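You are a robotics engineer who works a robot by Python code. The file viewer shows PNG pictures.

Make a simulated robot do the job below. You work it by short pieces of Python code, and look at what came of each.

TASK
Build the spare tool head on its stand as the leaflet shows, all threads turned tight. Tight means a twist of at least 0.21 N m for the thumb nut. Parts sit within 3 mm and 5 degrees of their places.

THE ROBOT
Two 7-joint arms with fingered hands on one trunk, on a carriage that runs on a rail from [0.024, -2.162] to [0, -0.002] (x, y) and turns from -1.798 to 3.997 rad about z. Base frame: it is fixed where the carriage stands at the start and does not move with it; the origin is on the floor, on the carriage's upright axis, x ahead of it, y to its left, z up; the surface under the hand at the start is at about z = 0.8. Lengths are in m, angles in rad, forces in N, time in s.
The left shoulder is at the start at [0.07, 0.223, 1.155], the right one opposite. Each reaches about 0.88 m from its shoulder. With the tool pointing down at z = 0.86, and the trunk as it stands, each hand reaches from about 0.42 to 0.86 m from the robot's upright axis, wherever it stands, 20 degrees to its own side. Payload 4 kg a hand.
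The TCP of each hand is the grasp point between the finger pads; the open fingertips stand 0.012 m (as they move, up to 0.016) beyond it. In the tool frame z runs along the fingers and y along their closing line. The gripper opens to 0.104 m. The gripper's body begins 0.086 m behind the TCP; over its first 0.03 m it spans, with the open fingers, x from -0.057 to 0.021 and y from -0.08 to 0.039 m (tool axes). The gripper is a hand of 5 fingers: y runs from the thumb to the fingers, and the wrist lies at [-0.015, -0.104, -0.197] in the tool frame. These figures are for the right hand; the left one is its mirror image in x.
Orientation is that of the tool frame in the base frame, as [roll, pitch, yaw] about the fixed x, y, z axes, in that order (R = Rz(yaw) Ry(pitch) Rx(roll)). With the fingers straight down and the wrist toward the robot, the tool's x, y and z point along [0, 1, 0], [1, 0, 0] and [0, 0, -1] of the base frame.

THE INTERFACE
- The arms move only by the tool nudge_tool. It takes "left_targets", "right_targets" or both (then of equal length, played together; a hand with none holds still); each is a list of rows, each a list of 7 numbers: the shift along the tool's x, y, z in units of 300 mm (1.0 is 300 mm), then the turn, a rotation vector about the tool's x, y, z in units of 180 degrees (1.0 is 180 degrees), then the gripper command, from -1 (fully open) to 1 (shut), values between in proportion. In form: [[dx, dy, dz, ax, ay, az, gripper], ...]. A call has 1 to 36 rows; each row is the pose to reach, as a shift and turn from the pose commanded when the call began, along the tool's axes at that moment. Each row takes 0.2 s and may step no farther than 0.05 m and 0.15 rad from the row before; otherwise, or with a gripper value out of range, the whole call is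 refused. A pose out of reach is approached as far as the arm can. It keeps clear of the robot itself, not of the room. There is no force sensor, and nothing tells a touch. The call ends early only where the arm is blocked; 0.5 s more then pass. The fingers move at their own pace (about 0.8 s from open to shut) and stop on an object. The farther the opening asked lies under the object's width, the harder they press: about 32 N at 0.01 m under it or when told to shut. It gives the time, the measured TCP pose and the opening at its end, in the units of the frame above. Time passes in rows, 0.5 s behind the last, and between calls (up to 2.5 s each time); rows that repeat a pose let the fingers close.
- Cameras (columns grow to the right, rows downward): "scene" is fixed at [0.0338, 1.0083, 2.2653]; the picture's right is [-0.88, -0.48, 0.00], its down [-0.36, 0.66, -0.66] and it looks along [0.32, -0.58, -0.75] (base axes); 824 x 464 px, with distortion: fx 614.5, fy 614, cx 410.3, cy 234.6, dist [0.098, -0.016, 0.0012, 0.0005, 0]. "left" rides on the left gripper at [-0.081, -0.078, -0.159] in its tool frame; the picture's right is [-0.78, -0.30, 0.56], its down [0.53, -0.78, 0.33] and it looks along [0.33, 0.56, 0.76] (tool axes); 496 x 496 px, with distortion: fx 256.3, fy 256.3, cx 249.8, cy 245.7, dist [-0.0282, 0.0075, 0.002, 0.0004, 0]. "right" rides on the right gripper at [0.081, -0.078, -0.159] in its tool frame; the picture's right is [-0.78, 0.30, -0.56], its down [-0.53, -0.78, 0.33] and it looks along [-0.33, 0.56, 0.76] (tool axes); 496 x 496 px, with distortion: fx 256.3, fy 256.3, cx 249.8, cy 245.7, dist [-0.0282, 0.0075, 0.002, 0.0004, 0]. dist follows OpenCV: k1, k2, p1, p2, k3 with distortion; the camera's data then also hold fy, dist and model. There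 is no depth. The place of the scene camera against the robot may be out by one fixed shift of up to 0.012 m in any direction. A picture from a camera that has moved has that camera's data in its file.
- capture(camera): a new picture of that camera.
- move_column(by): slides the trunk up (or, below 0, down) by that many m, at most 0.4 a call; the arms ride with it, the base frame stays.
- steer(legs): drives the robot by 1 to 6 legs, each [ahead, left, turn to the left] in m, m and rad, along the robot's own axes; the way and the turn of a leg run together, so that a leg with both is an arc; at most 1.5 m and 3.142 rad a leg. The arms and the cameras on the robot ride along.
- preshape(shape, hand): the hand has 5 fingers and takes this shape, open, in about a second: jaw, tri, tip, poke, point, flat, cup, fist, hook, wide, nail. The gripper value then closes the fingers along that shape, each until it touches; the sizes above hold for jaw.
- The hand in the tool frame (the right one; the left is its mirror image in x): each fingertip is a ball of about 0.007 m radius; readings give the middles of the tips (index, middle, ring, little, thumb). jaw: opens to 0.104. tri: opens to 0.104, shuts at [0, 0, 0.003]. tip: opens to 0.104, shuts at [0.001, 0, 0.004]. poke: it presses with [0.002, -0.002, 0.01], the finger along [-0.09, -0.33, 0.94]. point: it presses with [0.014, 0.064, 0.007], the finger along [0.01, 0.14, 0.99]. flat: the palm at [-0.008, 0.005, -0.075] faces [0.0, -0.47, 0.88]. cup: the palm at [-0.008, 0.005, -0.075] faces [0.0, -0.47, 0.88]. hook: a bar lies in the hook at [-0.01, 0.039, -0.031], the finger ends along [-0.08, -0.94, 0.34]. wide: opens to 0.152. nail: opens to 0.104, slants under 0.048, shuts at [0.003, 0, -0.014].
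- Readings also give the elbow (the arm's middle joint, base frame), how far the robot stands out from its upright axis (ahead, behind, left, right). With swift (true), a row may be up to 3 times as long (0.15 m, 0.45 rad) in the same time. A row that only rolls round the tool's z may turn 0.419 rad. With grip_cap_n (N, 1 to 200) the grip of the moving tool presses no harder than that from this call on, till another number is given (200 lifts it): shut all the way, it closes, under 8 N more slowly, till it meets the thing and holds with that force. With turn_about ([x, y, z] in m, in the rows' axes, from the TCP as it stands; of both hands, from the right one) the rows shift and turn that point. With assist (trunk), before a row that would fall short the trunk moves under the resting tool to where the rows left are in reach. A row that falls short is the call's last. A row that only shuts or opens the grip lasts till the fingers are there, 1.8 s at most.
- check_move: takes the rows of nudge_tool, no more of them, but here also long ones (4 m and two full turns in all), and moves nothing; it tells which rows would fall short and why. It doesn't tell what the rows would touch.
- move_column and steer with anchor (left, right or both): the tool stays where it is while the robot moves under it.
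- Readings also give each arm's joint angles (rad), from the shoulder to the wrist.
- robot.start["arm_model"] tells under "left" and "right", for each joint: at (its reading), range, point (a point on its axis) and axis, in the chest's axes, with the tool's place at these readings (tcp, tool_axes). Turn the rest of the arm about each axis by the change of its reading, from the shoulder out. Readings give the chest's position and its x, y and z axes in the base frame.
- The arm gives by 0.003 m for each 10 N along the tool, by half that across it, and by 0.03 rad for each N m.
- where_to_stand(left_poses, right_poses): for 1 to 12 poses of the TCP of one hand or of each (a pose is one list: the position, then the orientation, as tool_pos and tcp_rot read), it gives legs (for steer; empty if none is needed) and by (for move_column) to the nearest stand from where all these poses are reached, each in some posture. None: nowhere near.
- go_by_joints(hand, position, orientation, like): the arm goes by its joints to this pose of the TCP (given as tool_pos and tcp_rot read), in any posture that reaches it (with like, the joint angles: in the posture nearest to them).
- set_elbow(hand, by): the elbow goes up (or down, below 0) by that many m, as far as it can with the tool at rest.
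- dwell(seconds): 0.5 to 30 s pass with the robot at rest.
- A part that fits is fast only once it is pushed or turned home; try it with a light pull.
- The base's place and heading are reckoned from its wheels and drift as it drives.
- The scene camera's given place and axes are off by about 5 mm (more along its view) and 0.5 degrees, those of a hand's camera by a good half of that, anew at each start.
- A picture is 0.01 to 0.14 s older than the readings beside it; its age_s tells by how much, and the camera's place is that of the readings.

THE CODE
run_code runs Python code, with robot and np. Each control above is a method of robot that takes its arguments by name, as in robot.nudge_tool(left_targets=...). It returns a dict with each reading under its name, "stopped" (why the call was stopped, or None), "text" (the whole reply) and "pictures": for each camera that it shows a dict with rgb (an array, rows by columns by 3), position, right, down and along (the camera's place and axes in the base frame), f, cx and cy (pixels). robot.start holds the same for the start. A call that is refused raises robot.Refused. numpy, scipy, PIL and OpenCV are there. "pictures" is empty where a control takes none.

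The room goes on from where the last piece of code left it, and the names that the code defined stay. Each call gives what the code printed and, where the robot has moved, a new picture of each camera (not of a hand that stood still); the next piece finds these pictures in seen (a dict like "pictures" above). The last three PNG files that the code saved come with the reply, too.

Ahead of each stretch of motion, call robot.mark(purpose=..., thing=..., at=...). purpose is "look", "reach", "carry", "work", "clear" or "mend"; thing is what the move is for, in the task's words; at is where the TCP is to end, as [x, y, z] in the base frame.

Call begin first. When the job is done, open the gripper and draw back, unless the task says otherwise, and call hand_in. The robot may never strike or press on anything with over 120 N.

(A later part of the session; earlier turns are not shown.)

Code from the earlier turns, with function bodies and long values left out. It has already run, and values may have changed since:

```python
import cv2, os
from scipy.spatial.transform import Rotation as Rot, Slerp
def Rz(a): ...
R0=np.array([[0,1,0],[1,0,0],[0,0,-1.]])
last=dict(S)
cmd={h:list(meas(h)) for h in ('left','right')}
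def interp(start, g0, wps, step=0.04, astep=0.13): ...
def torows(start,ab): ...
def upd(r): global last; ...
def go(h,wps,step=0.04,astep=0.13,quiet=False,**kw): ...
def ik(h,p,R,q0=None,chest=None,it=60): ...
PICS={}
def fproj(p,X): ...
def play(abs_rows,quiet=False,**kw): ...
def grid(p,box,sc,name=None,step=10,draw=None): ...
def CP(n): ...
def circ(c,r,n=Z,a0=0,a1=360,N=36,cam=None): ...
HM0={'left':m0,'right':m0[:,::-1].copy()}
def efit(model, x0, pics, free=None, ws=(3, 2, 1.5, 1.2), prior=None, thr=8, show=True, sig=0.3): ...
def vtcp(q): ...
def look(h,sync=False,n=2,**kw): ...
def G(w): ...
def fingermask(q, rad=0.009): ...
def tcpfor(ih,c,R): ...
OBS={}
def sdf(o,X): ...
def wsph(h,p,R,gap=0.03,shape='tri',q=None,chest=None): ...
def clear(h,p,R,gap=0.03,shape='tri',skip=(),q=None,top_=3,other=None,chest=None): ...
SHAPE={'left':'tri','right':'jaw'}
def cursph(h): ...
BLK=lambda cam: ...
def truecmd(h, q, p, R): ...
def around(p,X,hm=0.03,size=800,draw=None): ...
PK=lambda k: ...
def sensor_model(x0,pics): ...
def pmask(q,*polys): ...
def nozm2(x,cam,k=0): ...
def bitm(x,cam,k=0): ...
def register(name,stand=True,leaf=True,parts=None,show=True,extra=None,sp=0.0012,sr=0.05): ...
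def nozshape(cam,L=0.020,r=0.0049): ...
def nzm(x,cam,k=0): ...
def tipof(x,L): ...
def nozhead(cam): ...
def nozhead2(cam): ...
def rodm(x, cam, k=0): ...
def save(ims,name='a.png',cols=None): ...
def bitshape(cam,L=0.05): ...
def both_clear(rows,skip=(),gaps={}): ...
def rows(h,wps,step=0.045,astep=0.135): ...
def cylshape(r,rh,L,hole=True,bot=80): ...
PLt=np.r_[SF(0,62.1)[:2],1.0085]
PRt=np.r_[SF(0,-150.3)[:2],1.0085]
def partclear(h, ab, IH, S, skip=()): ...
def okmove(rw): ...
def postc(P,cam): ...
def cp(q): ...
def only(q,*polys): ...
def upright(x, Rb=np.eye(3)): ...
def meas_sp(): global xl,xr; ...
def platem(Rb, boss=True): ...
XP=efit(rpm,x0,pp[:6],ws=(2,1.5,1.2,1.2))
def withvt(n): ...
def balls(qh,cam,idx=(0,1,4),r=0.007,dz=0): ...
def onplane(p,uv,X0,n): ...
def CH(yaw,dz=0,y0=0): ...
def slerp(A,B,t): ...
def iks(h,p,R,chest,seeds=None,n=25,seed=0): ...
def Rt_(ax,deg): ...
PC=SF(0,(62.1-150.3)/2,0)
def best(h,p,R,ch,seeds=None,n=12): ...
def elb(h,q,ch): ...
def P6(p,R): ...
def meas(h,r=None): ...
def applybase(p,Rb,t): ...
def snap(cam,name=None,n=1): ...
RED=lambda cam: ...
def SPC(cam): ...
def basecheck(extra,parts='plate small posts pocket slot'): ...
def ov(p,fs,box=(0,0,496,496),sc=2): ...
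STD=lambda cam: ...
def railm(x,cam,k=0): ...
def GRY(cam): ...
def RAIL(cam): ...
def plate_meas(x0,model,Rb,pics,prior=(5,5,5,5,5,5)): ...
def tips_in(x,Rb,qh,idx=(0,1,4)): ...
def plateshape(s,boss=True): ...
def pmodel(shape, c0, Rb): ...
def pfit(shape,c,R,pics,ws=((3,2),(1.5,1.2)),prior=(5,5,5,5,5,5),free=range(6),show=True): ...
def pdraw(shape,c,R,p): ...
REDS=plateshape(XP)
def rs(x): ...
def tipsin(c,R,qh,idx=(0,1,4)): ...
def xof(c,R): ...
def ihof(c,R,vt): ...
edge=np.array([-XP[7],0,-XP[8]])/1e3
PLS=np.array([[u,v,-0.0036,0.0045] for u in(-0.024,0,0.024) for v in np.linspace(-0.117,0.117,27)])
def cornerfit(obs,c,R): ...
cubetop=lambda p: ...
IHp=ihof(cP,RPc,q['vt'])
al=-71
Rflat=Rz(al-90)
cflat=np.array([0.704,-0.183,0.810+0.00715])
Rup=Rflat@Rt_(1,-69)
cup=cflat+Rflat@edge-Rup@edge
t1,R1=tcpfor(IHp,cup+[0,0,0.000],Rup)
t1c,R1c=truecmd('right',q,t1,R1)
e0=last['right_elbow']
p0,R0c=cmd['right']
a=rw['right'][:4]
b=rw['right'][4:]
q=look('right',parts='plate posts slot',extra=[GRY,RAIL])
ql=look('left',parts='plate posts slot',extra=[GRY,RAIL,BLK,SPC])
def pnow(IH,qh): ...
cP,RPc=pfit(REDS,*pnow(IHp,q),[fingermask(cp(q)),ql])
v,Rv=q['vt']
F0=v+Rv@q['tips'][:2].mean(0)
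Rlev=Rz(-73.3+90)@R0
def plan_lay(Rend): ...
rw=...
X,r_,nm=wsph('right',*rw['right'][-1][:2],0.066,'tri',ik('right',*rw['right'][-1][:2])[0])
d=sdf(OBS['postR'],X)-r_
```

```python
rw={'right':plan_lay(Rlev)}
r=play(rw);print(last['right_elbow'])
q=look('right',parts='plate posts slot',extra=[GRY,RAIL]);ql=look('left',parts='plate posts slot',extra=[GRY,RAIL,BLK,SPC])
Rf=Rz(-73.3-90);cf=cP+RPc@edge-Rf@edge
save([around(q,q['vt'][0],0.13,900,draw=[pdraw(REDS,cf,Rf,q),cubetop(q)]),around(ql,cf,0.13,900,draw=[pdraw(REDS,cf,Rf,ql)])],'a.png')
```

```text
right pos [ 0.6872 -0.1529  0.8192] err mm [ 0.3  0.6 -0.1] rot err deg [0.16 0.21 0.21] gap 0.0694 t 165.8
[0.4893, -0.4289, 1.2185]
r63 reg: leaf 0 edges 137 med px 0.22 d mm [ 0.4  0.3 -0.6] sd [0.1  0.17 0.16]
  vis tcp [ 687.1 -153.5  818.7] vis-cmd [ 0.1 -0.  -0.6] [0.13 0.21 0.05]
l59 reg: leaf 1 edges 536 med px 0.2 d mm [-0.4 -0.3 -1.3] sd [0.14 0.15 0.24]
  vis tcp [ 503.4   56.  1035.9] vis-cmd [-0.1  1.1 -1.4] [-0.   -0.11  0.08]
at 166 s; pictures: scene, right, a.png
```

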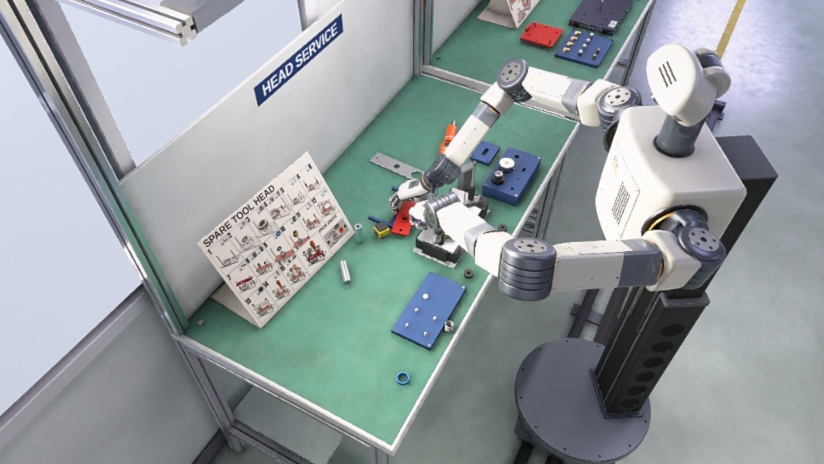

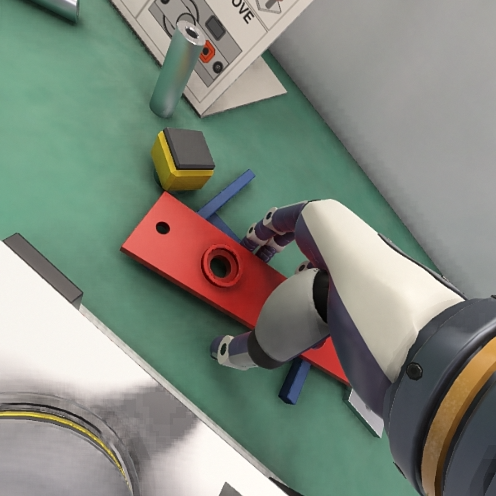

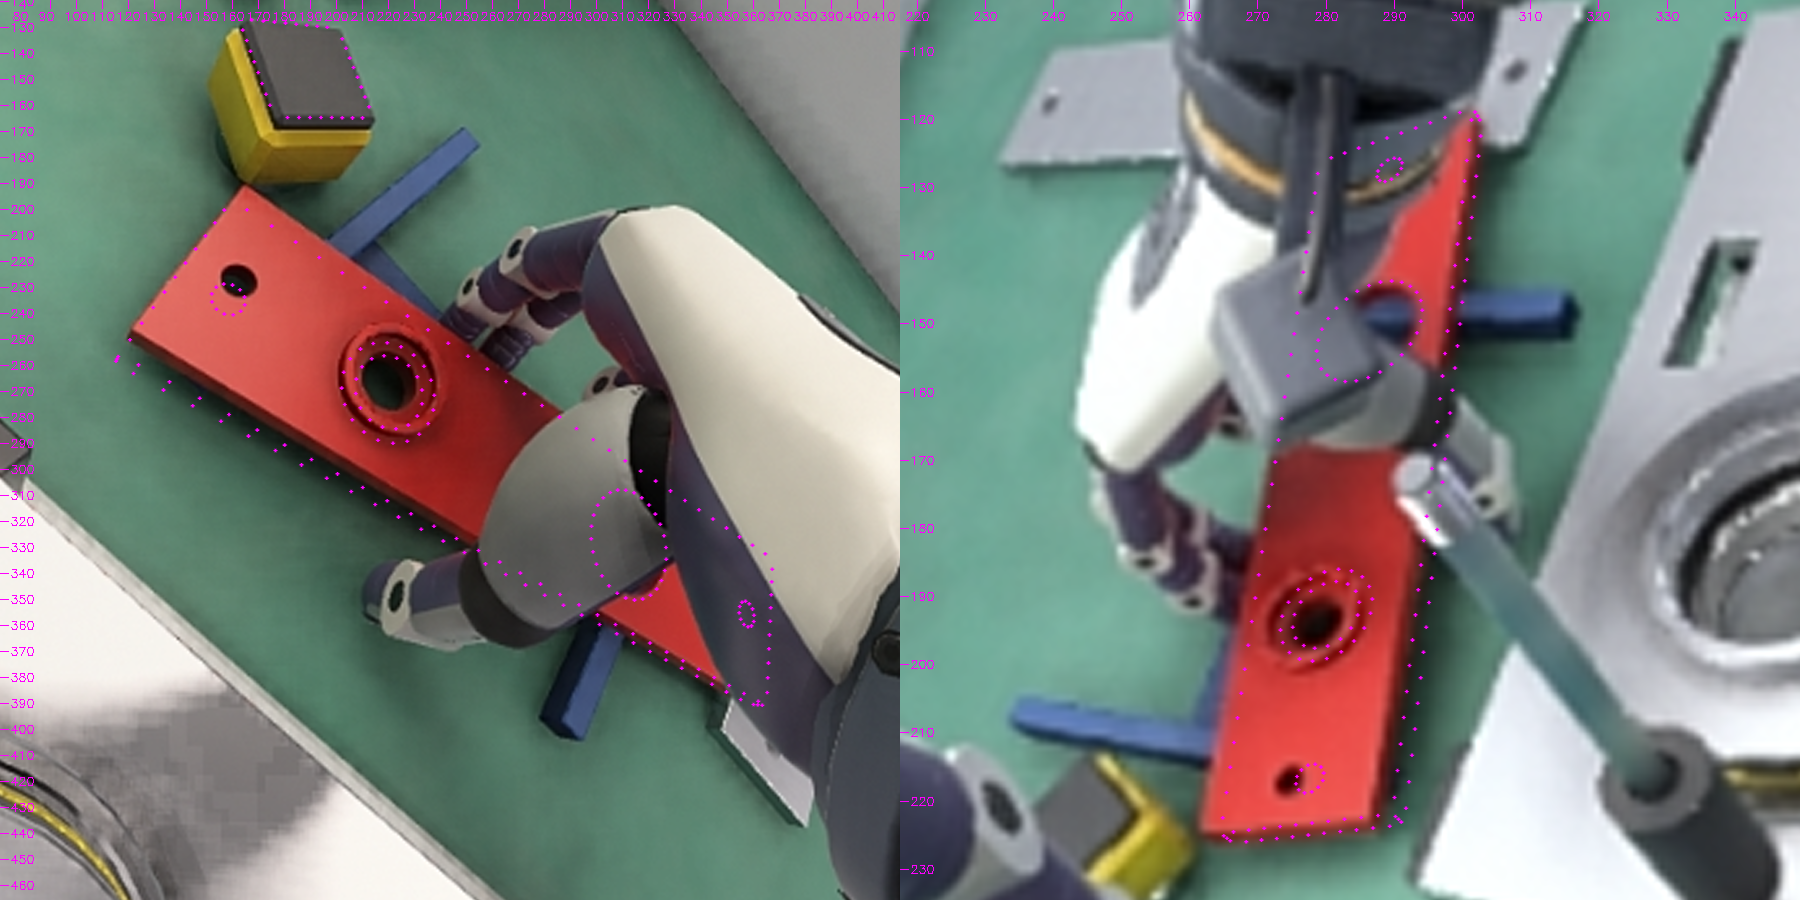

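```python
qlm=pmask(cp(ql),[(255,100),(302,100),(300,120),(285,143),(299,155),(309,185),(292,185),(289,169),(270,169),(266,195),(240,195)])
cP,RPc=pfit(REDS,cf+[0.004,0.002,0],Rf@Rz(-1.5),[fingermask(cp(q)),qlm],ws=((5,3),(2,1.5),(1.2,)));print(cP,RPc.round(3));tipsin(cP,RPc,q)
save([around(q,q['vt'][0],0.13,900,draw=[pdraw(REDS,cP,RPc,q),cubetop(q)]),around(ql,cf,0.13,900,draw=[pdraw(REDS,cP,RPc,ql)])],'a.png')
yawP=np.degrees(np.arctan2(RPc[1,1],RPc[0,1]));print(yawP)
Rg3=Rz(yawP+90)@R0;g3=cP+RPc@np.array([0,-0.005,0]);g3[2]=cP[2]-0.0036+0.0052;g3-=Rg3[:,1]*0.0003
print(g3,clear('right',g3,Rg3,0.066,'tri',q=ik('right',g3,Rg3)[0],top_=5))
IHp=ihof(cP,RPc,(g3,Rg3))
def carrypath(IH,c0,y0,c1,y1,lift=0.06):
    W=[]
    for t,f,z in((0,0,0.012),(0.0,0,0.04),(0.08,0.03,0.10),(0.25,0.06,0.16),(0.5,0.12,0.205),(0.75,0.45,0.222),(0.92,0.85,0.222),(1,1,None)):
        c=c0*(1-f)+c1*f;c[2]=c0[2]+z if z else c1[2]
        W.append((*tcpfor(IH,c,Rz(y0+(y1-y0)*t-90)),None))
    return W
PTOP=np.r_[PC[:2],1.0085+0.00715+0.012]
W=carrypath(IHp,cP,yawP,PTOP,90.52)
ab=interp((g3,Rg3),1,W,0.03,0.11)+interp(W[-1][:2],1,[(*tcpfor(IHp,np.r_[PC[:2],0.912],Rz(0.52)),None)],0.04)
print(len(ab));rwt={'right':[(g3,Rg3,1)]+ab}
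r=robot.check_move(right_targets=torows(cmd['right'],rwt['right'][::1][:36]));print(r['text'])
both_clear(rwt,gaps={'right':0.052});partclear('right',rwt['right'][2:-4],IHp,PLS,('table',))
```

```text
fit [ 704.11 -180.69  817.13    0.      0.03   -0.  ] 
 sd [0.07 0.05 0.13 0.09 0.21 0.05] n [106, 118] med px 0.13
[ 0.7041 -0.1807  0.8171] [[-0.967  0.256  0.002]
 [-0.256 -0.967 -0.003]
 [ 0.001 -0.004  1.   ]]
tips in the part frame [[-32.7, -41.4, -2.8], [-33.0, -22.4, -2.6], [51.8, -28.7, -2.0]]
-75.14531547755067
[ 0.7025 -0.1759  0.8187] [(6.2, 'table', 'index'), (24.8, 'postR', 'forearm'), (37.8, 'stand', 'thumb'), (38.0, 'railR', 'thumb'), (55.3, 'postL', 'camera')]
35
every row is in reach
right fingertips at the last pose, as now bent (base frame): [[0.491, -0.183, 0.909], [0.491, -0.165, 0.909], [0.54, -0.149, 0.969], [0.541, -0.138, 0.975], [0.575, -0.174, 0.91]]
rows {'right': 36} [(6.2, 'right', 'table', 'index', 0), (12.9, 'right', 'ringlight', 'middle', 35), (20.1, 'right', 'sensor', 'index', 35), (24.2, 'right', 'postR', 'forearm', 0), (30.7, 'right', 'stand', 'thumb', 0), (38.6, 'right', 'postL', 'camera', 0), (39.7, 'right', 'railR', 'thumb', 0)] {'right': np.float64(0.0002)} {'right': [1.4, 0.9, -1.9, 1.5, 2.1, -1.4, -2.2]}
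right part clearance [(8.7, 'cube', 0), (12.1, 'railR', 0), (12.9, 'railL', 0), (14.4, 'postR', 29), (14.7, 'postL', 29)]
at 166 s; pictures: scene, a.png
```

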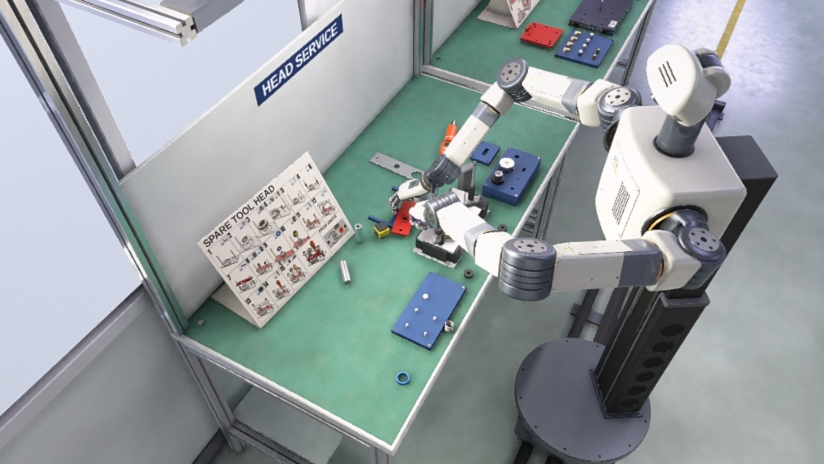

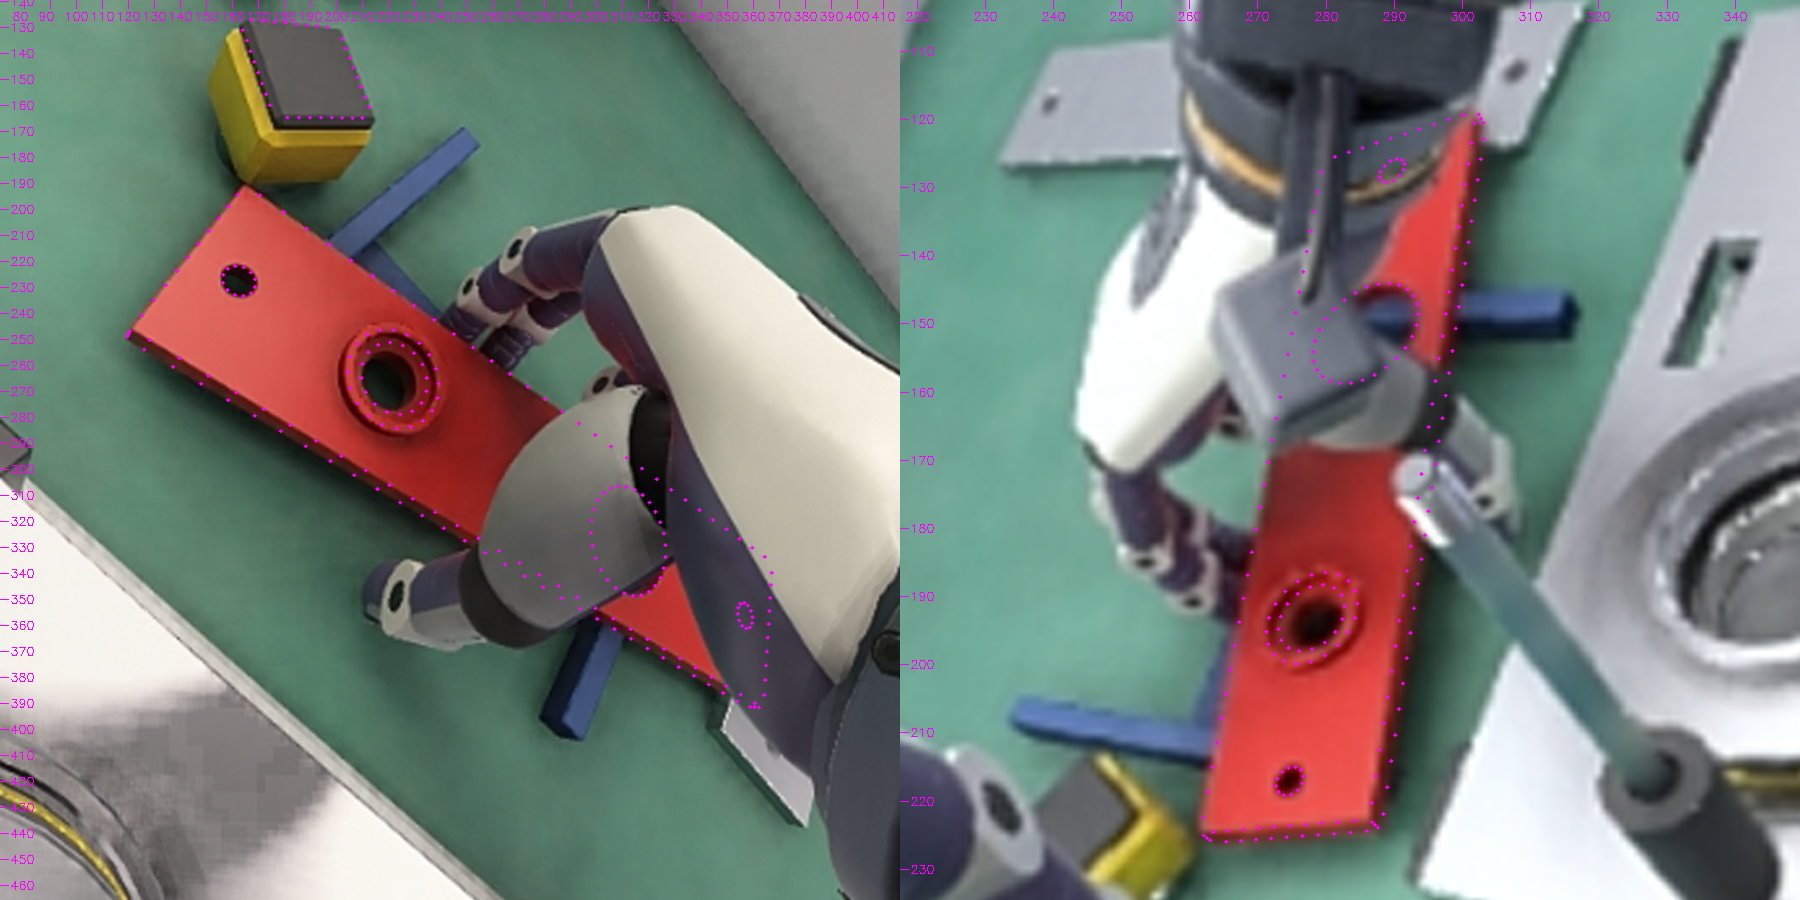

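```python
p,R=truecmd('right',q,g3,Rg3);p0,R0c=cmd['right']
robot.mark(purpose='reach',thing='red plate',at=[float(v) for v in g3])
r=go('right',[(p0+Rg3[:,1]*0.007+(p-p0)*0.1,R,None),(p,R,G(0.062),0.012)],quiet=True)
q=look('right',parts='plate posts slot',extra=[GRY,RAIL]);tipsin(cP,RPc,q)
e=g3-q['vt'][0];print(e)
if np.abs(e).max()<0.003:
    p,R=truecmd('right',q,g3,Rg3)
    r=play({'right':[(p,R,G(0.057)),(p,R,1.0),(p,R,1.0)]},grip_cap_n=16)
    q=look('right',parts='plate posts slot',extra=[GRY,RAIL]);ql=look('left',parts='plate posts slot',extra=[GRY,RAIL,BLK,SPC])
    cP,RPc=pfit(REDS,cP,RPc,[fingermask(cp(q)),ql]);print(cP,RPc.round(3));tipsin(cP,RPc,q);print(q['tips'][[0,1,4]])
    save([around(q,q['vt'][0],0.13,900,draw=[pdraw(REDS,cP,RPc,q),cubetop(q)]),around(ql,cf,0.13,900,draw=[pdraw(REDS,cP,RPc,ql)])],'a.png')
```

```text
r64 reg: leaf 0 edges 136 med px 0.2 d mm [ 0.8 -0.4 -1.1] sd [0.11 0.18 0.17]
  vis tcp [ 702.3 -175.7  819.3] vis-cmd [-0.1  0.2 -0.1] [0.08 0.25 0.03]
tips in the part frame [[-37.7, -13.0, -1.3], [-37.1, 3.8, -0.6], [38.5, -5.7, -1.0]]
[ 0.0002 -0.0002 -0.0005]
right pos [ 0.7031 -0.1752  0.8189] err mm [0.5 1.  0.1] rot err deg [0.03 0.2  0.07] gap 0.0478 t 168.2
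r65 reg: leaf 0 edges 137 med px 0.21 d mm [-0.4 -0.2 -2. ] sd [0.11 0.18 0.17]
  vis tcp [ 702.5 -176.   818. ] vis-cmd [-0.1  0.1 -0.8] [-0.05  0.21  0.01]
l60 reg: leaf 1 edges 550 med px 0.21 d mm [-0.5 -0.5 -1.5] sd [0.15 0.15 0.24]
  vis tcp [ 503.3   55.7 1035.9] vis-cmd [-0.2  0.8 -1.4] [-0.01 -0.13  0.07]
fit [ 704.76 -180.66  817.36   -0.04    0.02   -0.01] 
 sd [0.05 0.05 0.1  0.07 0.18 0.03] n [101, 177] med px 0.15
[ 0.7048 -0.1807  0.8174] [[-0.967  0.256  0.003]
 [-0.256 -0.967 -0.003]
 [ 0.002 -0.003  1.   ]]
tips in the part frame [[-29.7, -13.4, -3.9], [-30.3, 3.1, -2.6], [32.8, -5.7, -2.0]]
[[ 0.0083  0.0307  0.0046]
 [-0.0082  0.0313  0.0034]
 [ 0.0006 -0.0318  0.0026]]
at 168 s; pictures: scene, right, a.png
```

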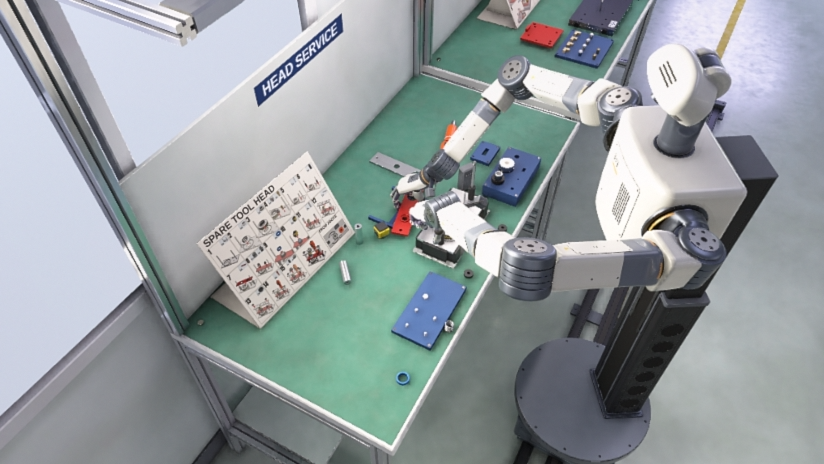

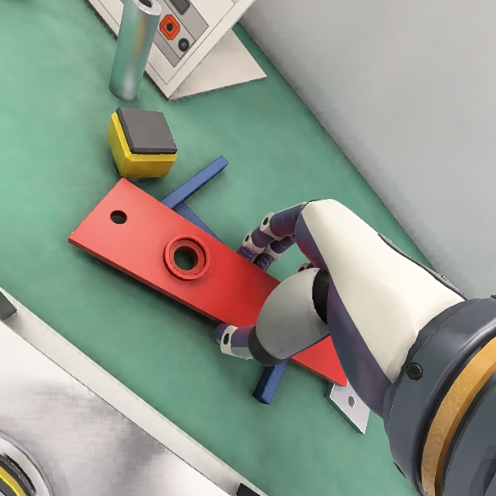

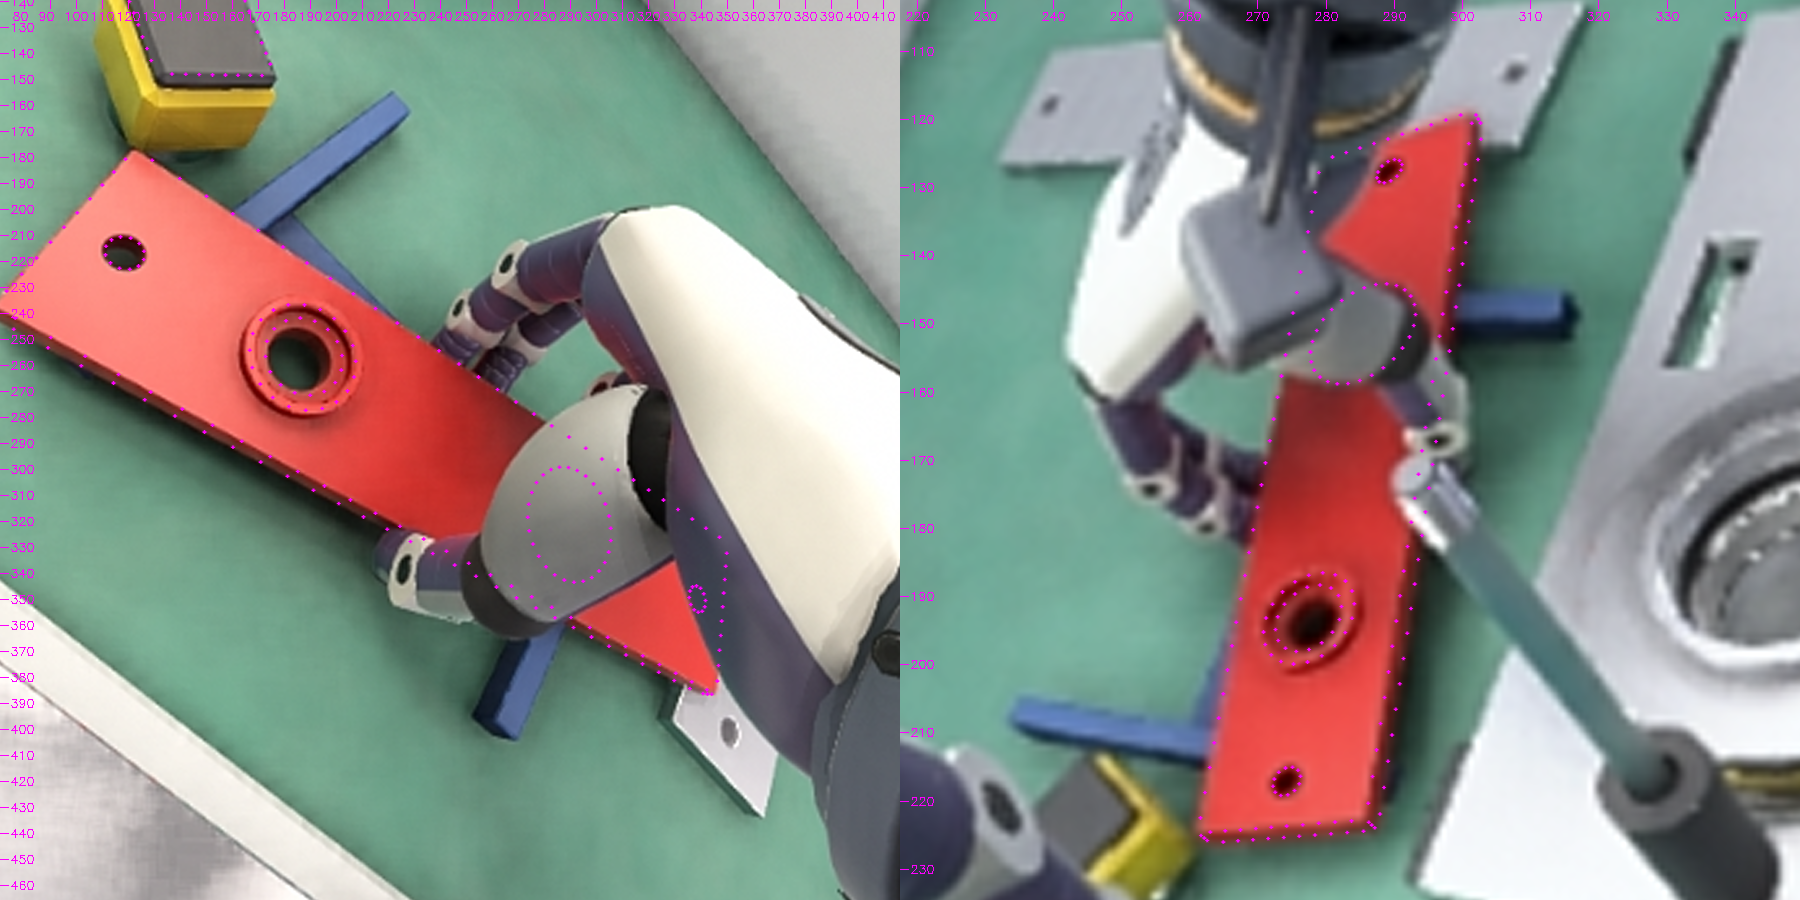

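```python
IHp=ihof(cP,RPc,q['vt'])
robot.mark(purpose='carry',thing='red plate',at=[float(v) for v in tcpfor(IHp,np.r_[PC[:2],0.9123],Rz(0.52))[0]])
r=go('right',[(cmd['right'][0]+[-0.002,-0.002,0.016],cmd['right'][1],None,0.005)])
q=look('right',parts='plate posts slot',extra=[GRY,RAIL]);ql=look('left',parts='plate posts slot',extra=[GRY,RAIL,BLK,SPC])
def ihdiff(A,B): print('in-hand change mm',((B[0]-A[0])*1e3).round(1),'deg',np.degrees(Rot.from_matrix(B[1]@A[1].T).as_rotvec()).round(2))
cP,RPc=pfit(REDS,*pnow(IHp,q),[fingermask(cp(q)),ql]);tipsin(cP,RPc,q);IH2=ihof(cP,RPc,q['vt']);ihdiff(IHp,IH2);print(RPc.round(3))
save([around(q,q['vt'][0],0.13,900,draw=[pdraw(REDS,cP,RPc,q),cubetop(q)]),around(ql,cP,0.13,900,draw=[pdraw(REDS,cP,RPc,ql)])],'a.png')
```

```text
right pos [ 0.7011 -0.1792  0.8355] err mm [ 0.4 -1.   0.7] rot err deg [ 0.18 -0.12 -0.04] gap 0.0467 t 169.4
r66 reg: leaf 0 edges 147 med px 0.17 d mm [-0.  -0.  -0.7] sd [0.11 0.14 0.14]
  vis tcp [ 701.1 -179.1  834.5] vis-cmd [ 0.5 -1.  -0.4] [ 0.17 -0.04 -0.11]
l61 reg: leaf 1 edges 533 med px 0.19 d mm [-0.4 -0.3 -1.3] sd [0.14 0.15 0.25]
  vis tcp [ 503.5   55.7 1036. ] vis-cmd [ 0.   0.8 -1.3] [ 0.   -0.1   0.09]
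fit [ 702.85 -184.19  833.45   -0.     -0.01   -0.01] 
 sd [0.05 0.05 0.1  0.06 0.18 0.03] n [108, 170] med px 0.17
tips in the part frame [[-30.4, -13.5, -3.8], [-30.5, 3.4, -3.0], [33.9, -5.3, -2.1]]
in-hand change mm [-0.3 -0.6  0.3] deg [-0.03  0.8  -0.19]
[[-0.966  0.257  0.002]
 [-0.257 -0.966 -0.02 ]
 [-0.004 -0.02   1.   ]]
at 169 s; pictures: scene, right, a.png
```

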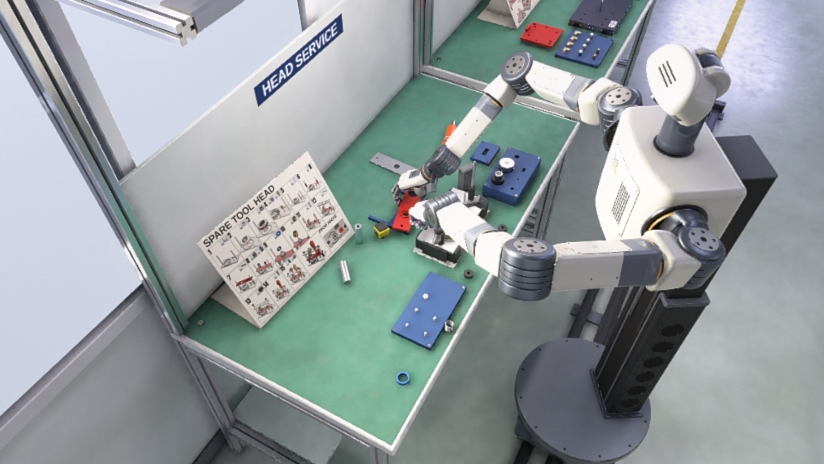

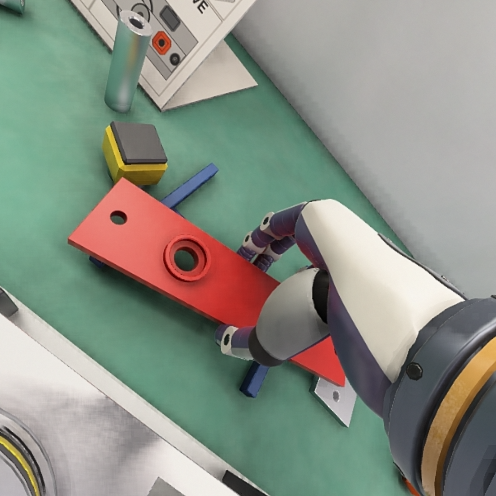

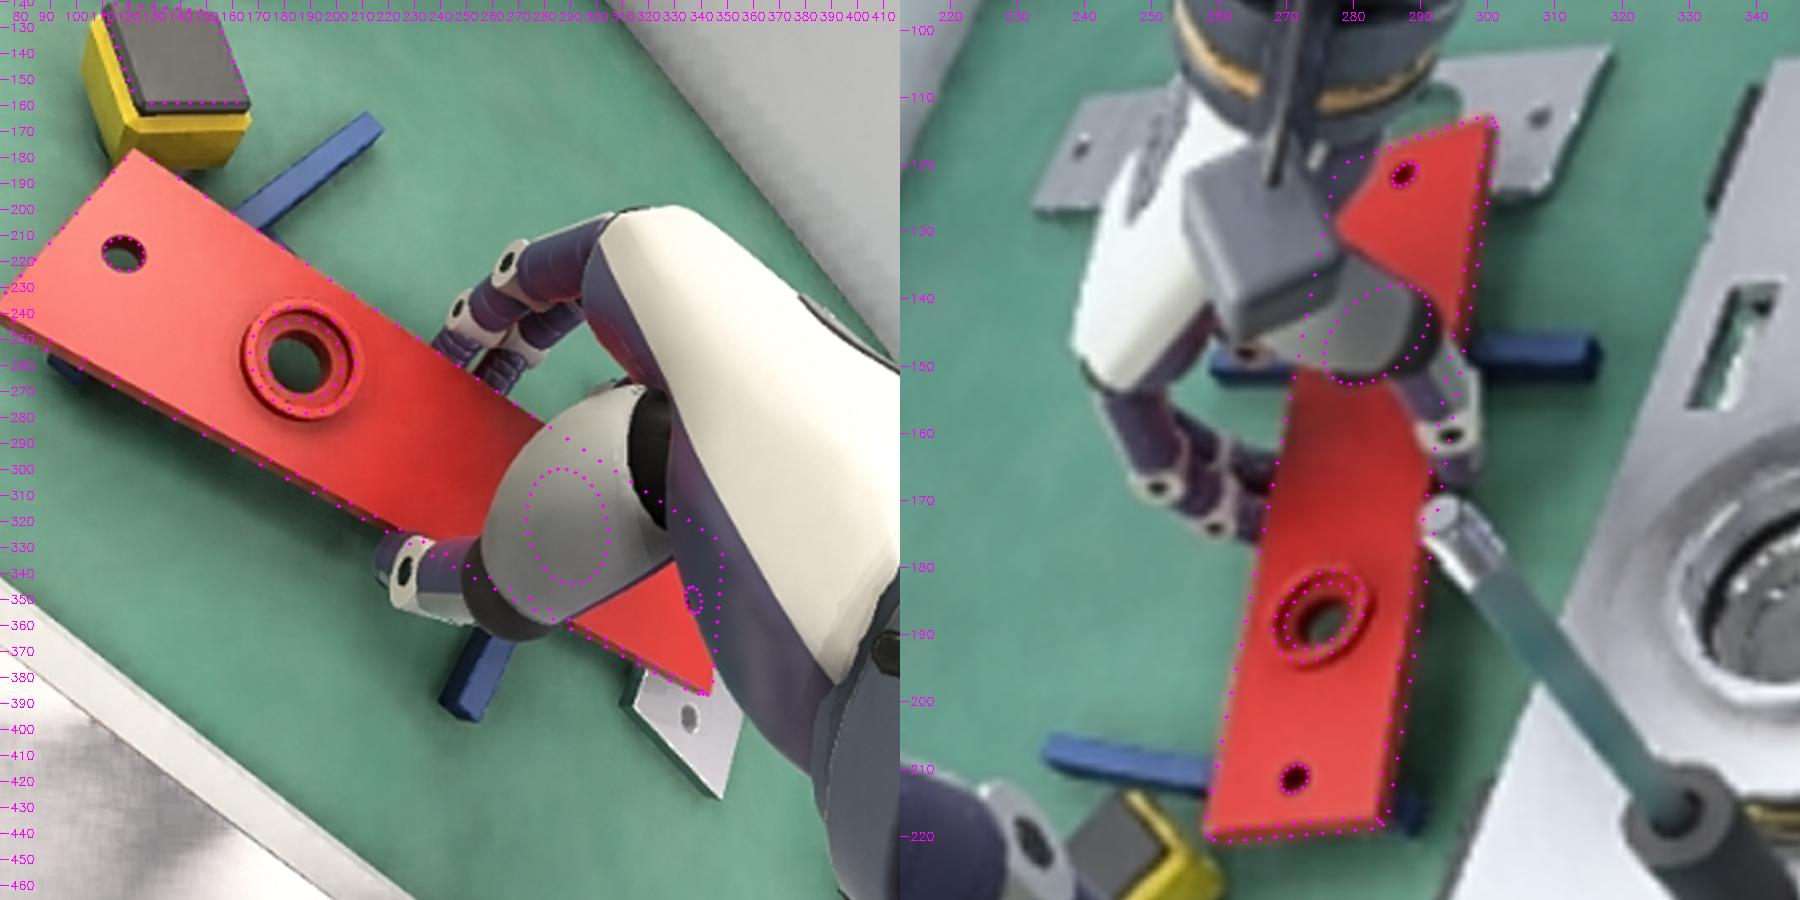

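```python
IHp=IH2
PTOP=np.r_[PC[:2],1.0085+0.00715+0.015];c0=cP.copy();W=[]
for t,f,z in((0.02,0.01,0.865),(0.10,0.03,0.925),(0.27,0.07,0.985),(0.5,0.14,1.03),(0.73,0.45,1.045),(0.91,0.83,1.043),(1,1,PTOP[2])):
    c=c0*(1-f)+PTOP*f;c[2]=z;W.append((*truecmd('right',q,*tcpfor(IHp,c,Rz(yawP+(90.52-yawP)*t-90))),None))
rw={'right':rows('right',W,0.026,0.1)}
both_clear(rw,gaps={'right':0.052});partclear('right',rw['right'],IHp,PLS,('table',))
Xo,ro,_=cursph('left');print('plate-left hand',min(np.min(np.linalg.norm((p+R@IHp[0]+PLS[:,:3]@(R@IHp[1]).T)[:,None]-Xo[None],axis=2)-ro) for p,R,g in rw['right']))
if okmove(rw) and len(rw['right'])<=36:
    r=play(rw);print(last['right_elbow'],last['right_joint angles'])
    q=look('right',parts='plate posts slot',extra=[BLK,SPC]);ql=look('left',parts='plate posts slot',extra=[GRY,RAIL,BLK,SPC])
    c1,R1=pnow(IHp,q)
    save([grid(q,(0,0,496,496),2,step=0,draw=[pdraw(REDS,c1,R1,q),(postc(PRt,q['position']),(0,255,255))]),grid(ql,(200,0,496,296),992/296,step=0,draw=[pdraw(REDS,c1,R1,ql)])],'a.png')
```

```text
rows {'right': 33} [(27.4, 'right', 'table', 'thumb', 0), (34.8, 'right', 'postR', 'wrist', 0), (40.2, 'right', 'stand', 'thumb', 0), (43.8, 'right', 'railR', 'thumb', 0), (54.5, 'right', 'postL', 'camera', 1), (99.0, 'right', 'ringlight', 'thumb', 4), (110.5, 'right', 'bit', 'index', 32)] {'right': np.float64(0.0002)} {'right': [1.6, 1.0, -1.8, 1.6, 2.2, -1.6, -2.1]}
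right part clearance [(10.1, 'cube', 0), (13.6, 'postL', 32), (14.2, 'postR', 32), (20.1, 'railR', 0), (22.2, 'railL', 0)]
plate-left hand 0.0688913362981809
every row is in reach
right pos [ 0.5341 -0.1729  1.0329] err mm [1.3 0.  1. ] rot err deg [ 0.02 -0.16 -0.13] gap 0.0467 t 176.3
[0.494, -0.4392, 1.3084] [1.627, 1.045, -1.864, 1.635, 2.171, -1.597, -2.058]
r67 reg: leaf 0 edges 191 med px 0.19 d mm [ 1.6  0.2 -0.5] sd [0.25 0.21 0.19]
  vis tcp [ 535.7 -172.  1031.6] vis-cmd [ 2.9  0.9 -0.3] [ 0.16 -0.36 -0.09]
l62 reg: leaf 1 edges 541 med px 0.18 d mm [-0.1 -0.5 -1.5] sd [0.15 0.14 0.24]
  vis tcp [ 503.8   56.1 1036. ] vis-cmd [ 0.3  1.2 -1.3] [ 0.02 -0.13  0.06]
at 176 s; pictures: scene, right, a.png
```

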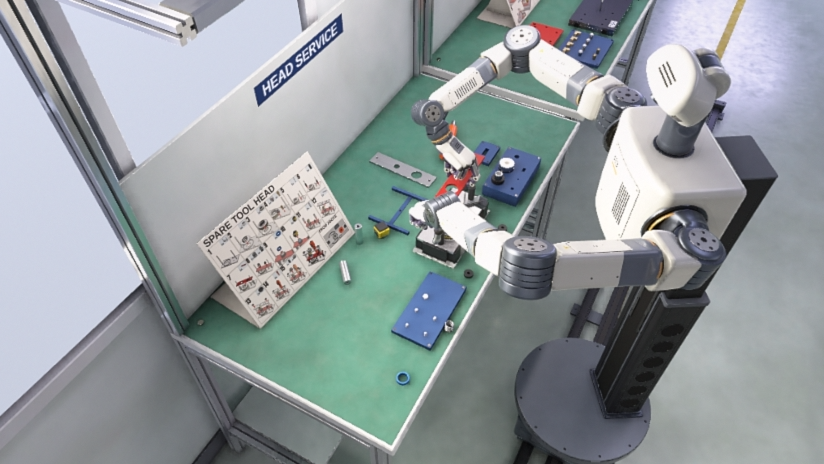

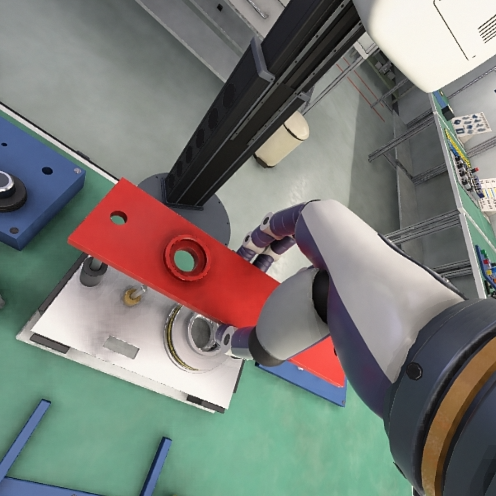

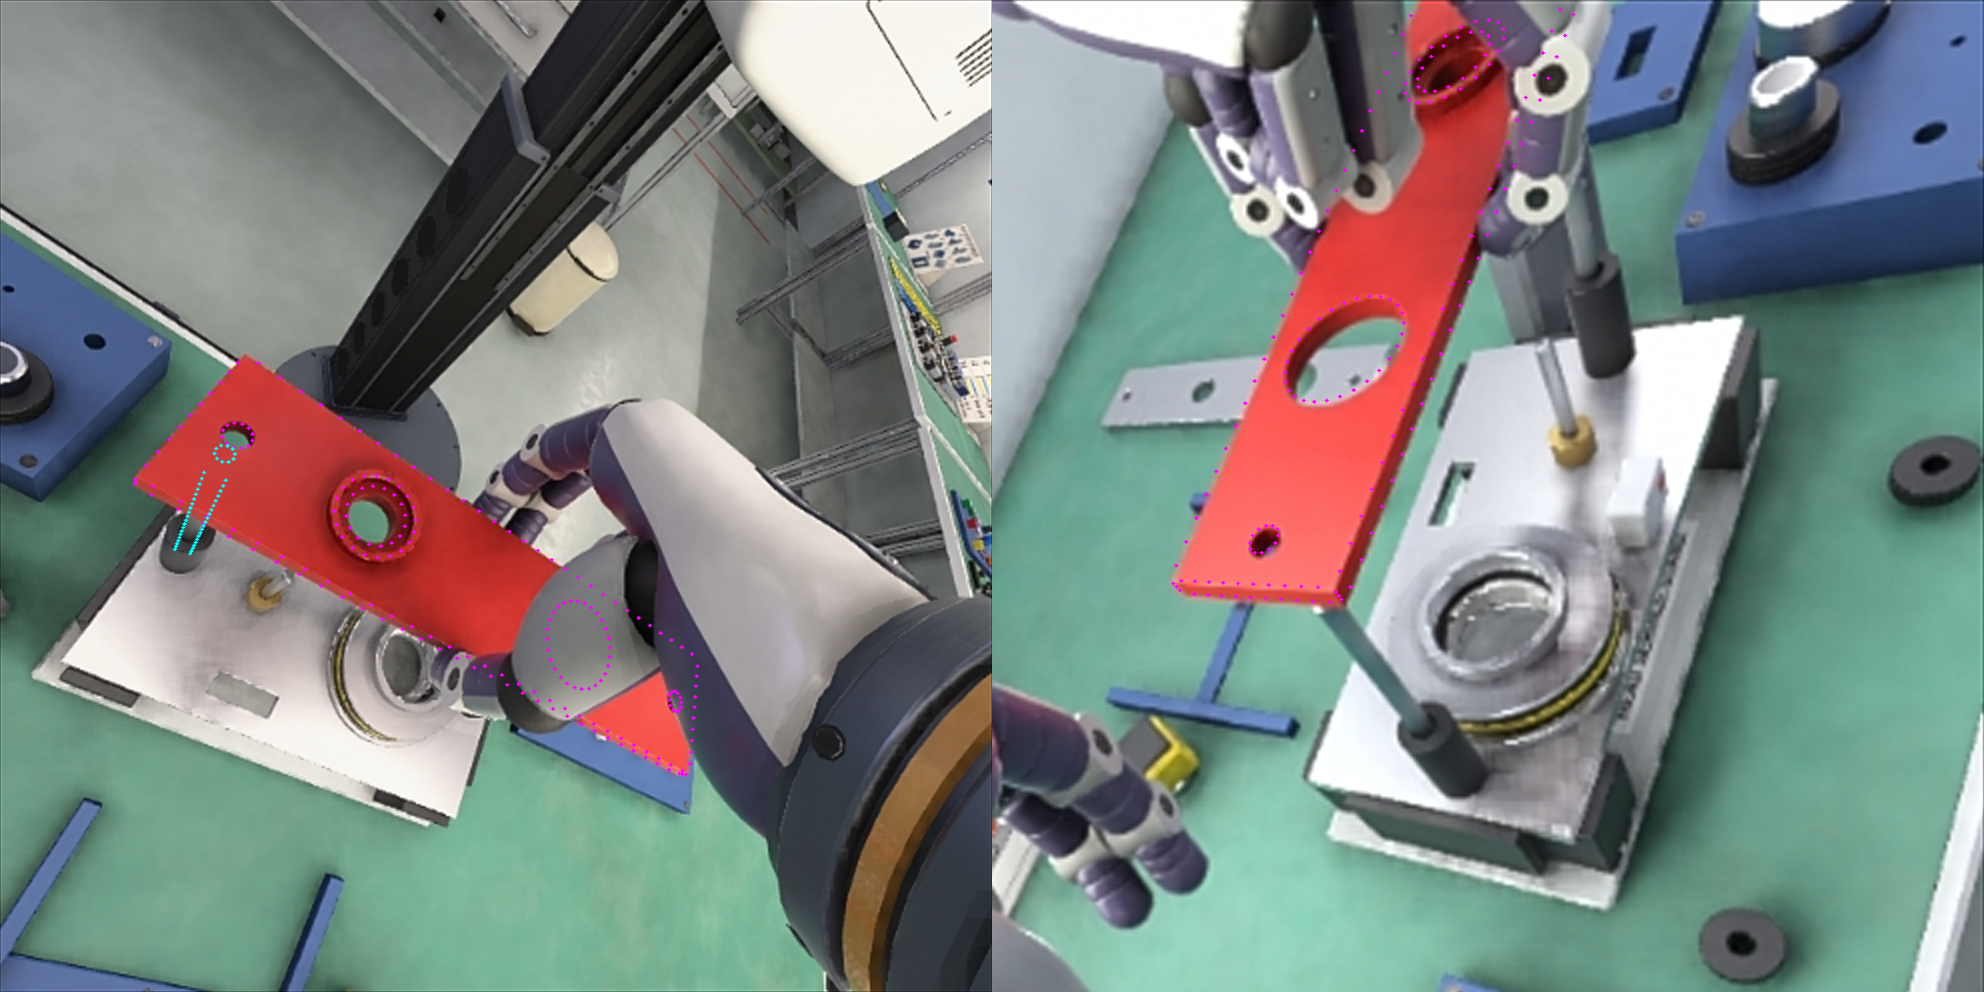

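```python
def hullmask(p,X,m=None,grow=3):
    m=HM0[p['hand']].copy() if m is None else m
    uv=np.clip(fproj(p,X),-300,800);h=cv2.convexHull(uv.astype(np.int32));k=np.zeros_like(m);cv2.fillConvexPoly(k,h,1)
    return m|cv2.dilate(k,np.ones((2*grow+1,)*2,np.uint8))
def handmask(p,h,vt,gap,shape,m=None):
    m=HM0[p['hand']].copy() if m is None else m
    X,r_,nm=wsph(h,vt[0],vt[1],gap,shape);d=(X-p['position'])@p['along'];ok=d>0.04;uv=fproj(p,X[ok])
    for u,rr,dd in zip(uv,r_[ok],d[ok]):
        if np.abs(u).max()<900: cv2.circle(m,(int(u[0]),int(u[1])),int((rr+0.002)*270/dd),1,-1)
    return m
def rereg(qh,mask,**kw):
    n=qh['name'];PICS[n]['mask']=mask;a=register(n,**kw);del PICS[n]['mask'];a.pop('mask',None);a['name']=n;a['vt']=vtcp(a)
    print('  vis tcp',(a['vt'][0]*1e3).round(1),'vis-cmd',((a['vt'][0]-a['cmd'][0])*1e3).round(1),np.degrees(Rot.from_matrix(a['vt'][1]@a['cmd'][1].T).as_rotvec()).round(2));return a
def boxpts(c,R): return np.array([c+R@(np.array([a,b,k])*XP[[7,6,8]]/1e3) for a in(-1,1) for b in(-1,1) for k in(0,-1)])
def plate_check(IH,shape=None,extraR=None,extraL=None,ws=((2,1.5),(1.2,)),parts='plate posts slot'):
    global q,ql
    shape=shape or REDS
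    c1,R1=pnow(IH,q)
    q=rereg(q,hullmask(q,boxpts(c1,R1),fingermask(cp(q))['mask']),parts=parts,extra=extraR or [BLK,SPC,RAIL],sr=0.1)
    ql=rereg(ql,handmask(ql,'right',q['vt'],0.05,SHAPE['right'],hullmask(ql,boxpts(c1,R1))),parts=parts,extra=extraL or [GRY,RAIL,BLK,SPC],sr=0.1)
    a=cp(ql);a['mask']=handmask(ql,'right',q['vt'],0.05,SHAPE['right'])
    c,R=pfit(shape,*pnow(IH,q),[fingermask(cp(q)),a],ws=ws)
    for nm,sv,P in(('left',1,PLt),('right',-1,PRt)): print(nm,'hole bottom - post top',((c+R@np.array([0,sv*0.1062,-0.00715])-P)*1e3).round(2))
    print('tilt',np.degrees(Rot.from_matrix(R@Rz(-0.52)).as_rotvec()).round(2));ihdiff(IH,ihof(c,R,q['vt']));tipsin(c,R,q)
    save([around(q,c+R@np.array([0,-0.1,-0.02]),0.045,660,draw=[pdraw(shape,c,R,q),(postc(PRt,q['position']),(0,255,255))]),around(ql,c+R@np.array([0,0.1,-0.015]),0.045,660,draw=[pdraw(shape,c,R,ql),(postc(PLt,ql['position']),(0,255,255))]),around(ql,c+R@np.array([0,-0.08,-0.03]),0.07,660,draw=[pdraw(shape,c,R,ql),(postc(PRt,ql['position']),(0,255,255))])],'a.png')
    return c,R
cP,RPc=plate_check(IHp)
def holem(c,R):
    return lambda x,cam,k=0:[circ(c+R@np.array([x[0],x[1],0])/1e3,x[2]/1e3,R[:,2],N=24)]
efit(holem(cP,RPc),[0,-106.2,4.4],[q],ws=(1.5,1));efit(holem(cP,RPc),[0,106.2,4.4],[ql],ws=(1.5,1))
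```

```text
r67 reg: leaf 0 edges 260 med px 0.16 d mm [ 1.2 -0.6 -0.7] sd [0.3  0.24 0.14]
  vis tcp [ 535.5 -172.3 1031.5] vis-cmd [ 2.7  0.5 -0.4] [ 0.3  -0.41 -0.12]
l62 reg: leaf 1 edges 449 med px 0.18 d mm [-0.2 -0.5 -1.7] sd [0.17 0.15 0.26]
  vis tcp [ 503.8   56.  1035.8] vis-cmd [ 0.3  1.1 -1.5] [ 0.01 -0.15  0.05]
fit [ 535.2  -166.26 1030.12    0.04    0.01   -0.  ] 
 sd [0.04 0.05 0.07 0.05 0.15 0.03] n [104, 112] med px 0.18
left hole bottom - post top [ 2.26  2.22 13.7 ]
right hole bottom - post top [ 2.26  2.22 15.24]
tilt [-0.41 -0.19  0.  ]
in-hand change mm [-0.7 -0.1  0.5] deg [-0.19  0.54 -0.01]
tips in the part frame [[-30.5, -14.1, -3.5], [-30.6, 2.7, -2.5], [33.8, -6.0, -1.6]]
fit [   0.04 -106.9     4.78] 
 sd [0.06 0.06 0.04] n [24] med px 0.07
fit [  0.2  106.09   4.49] 
 sd [0.11 0.1  0.07] n [24] med px 0.08
at 176 s; pictures: a.png
```

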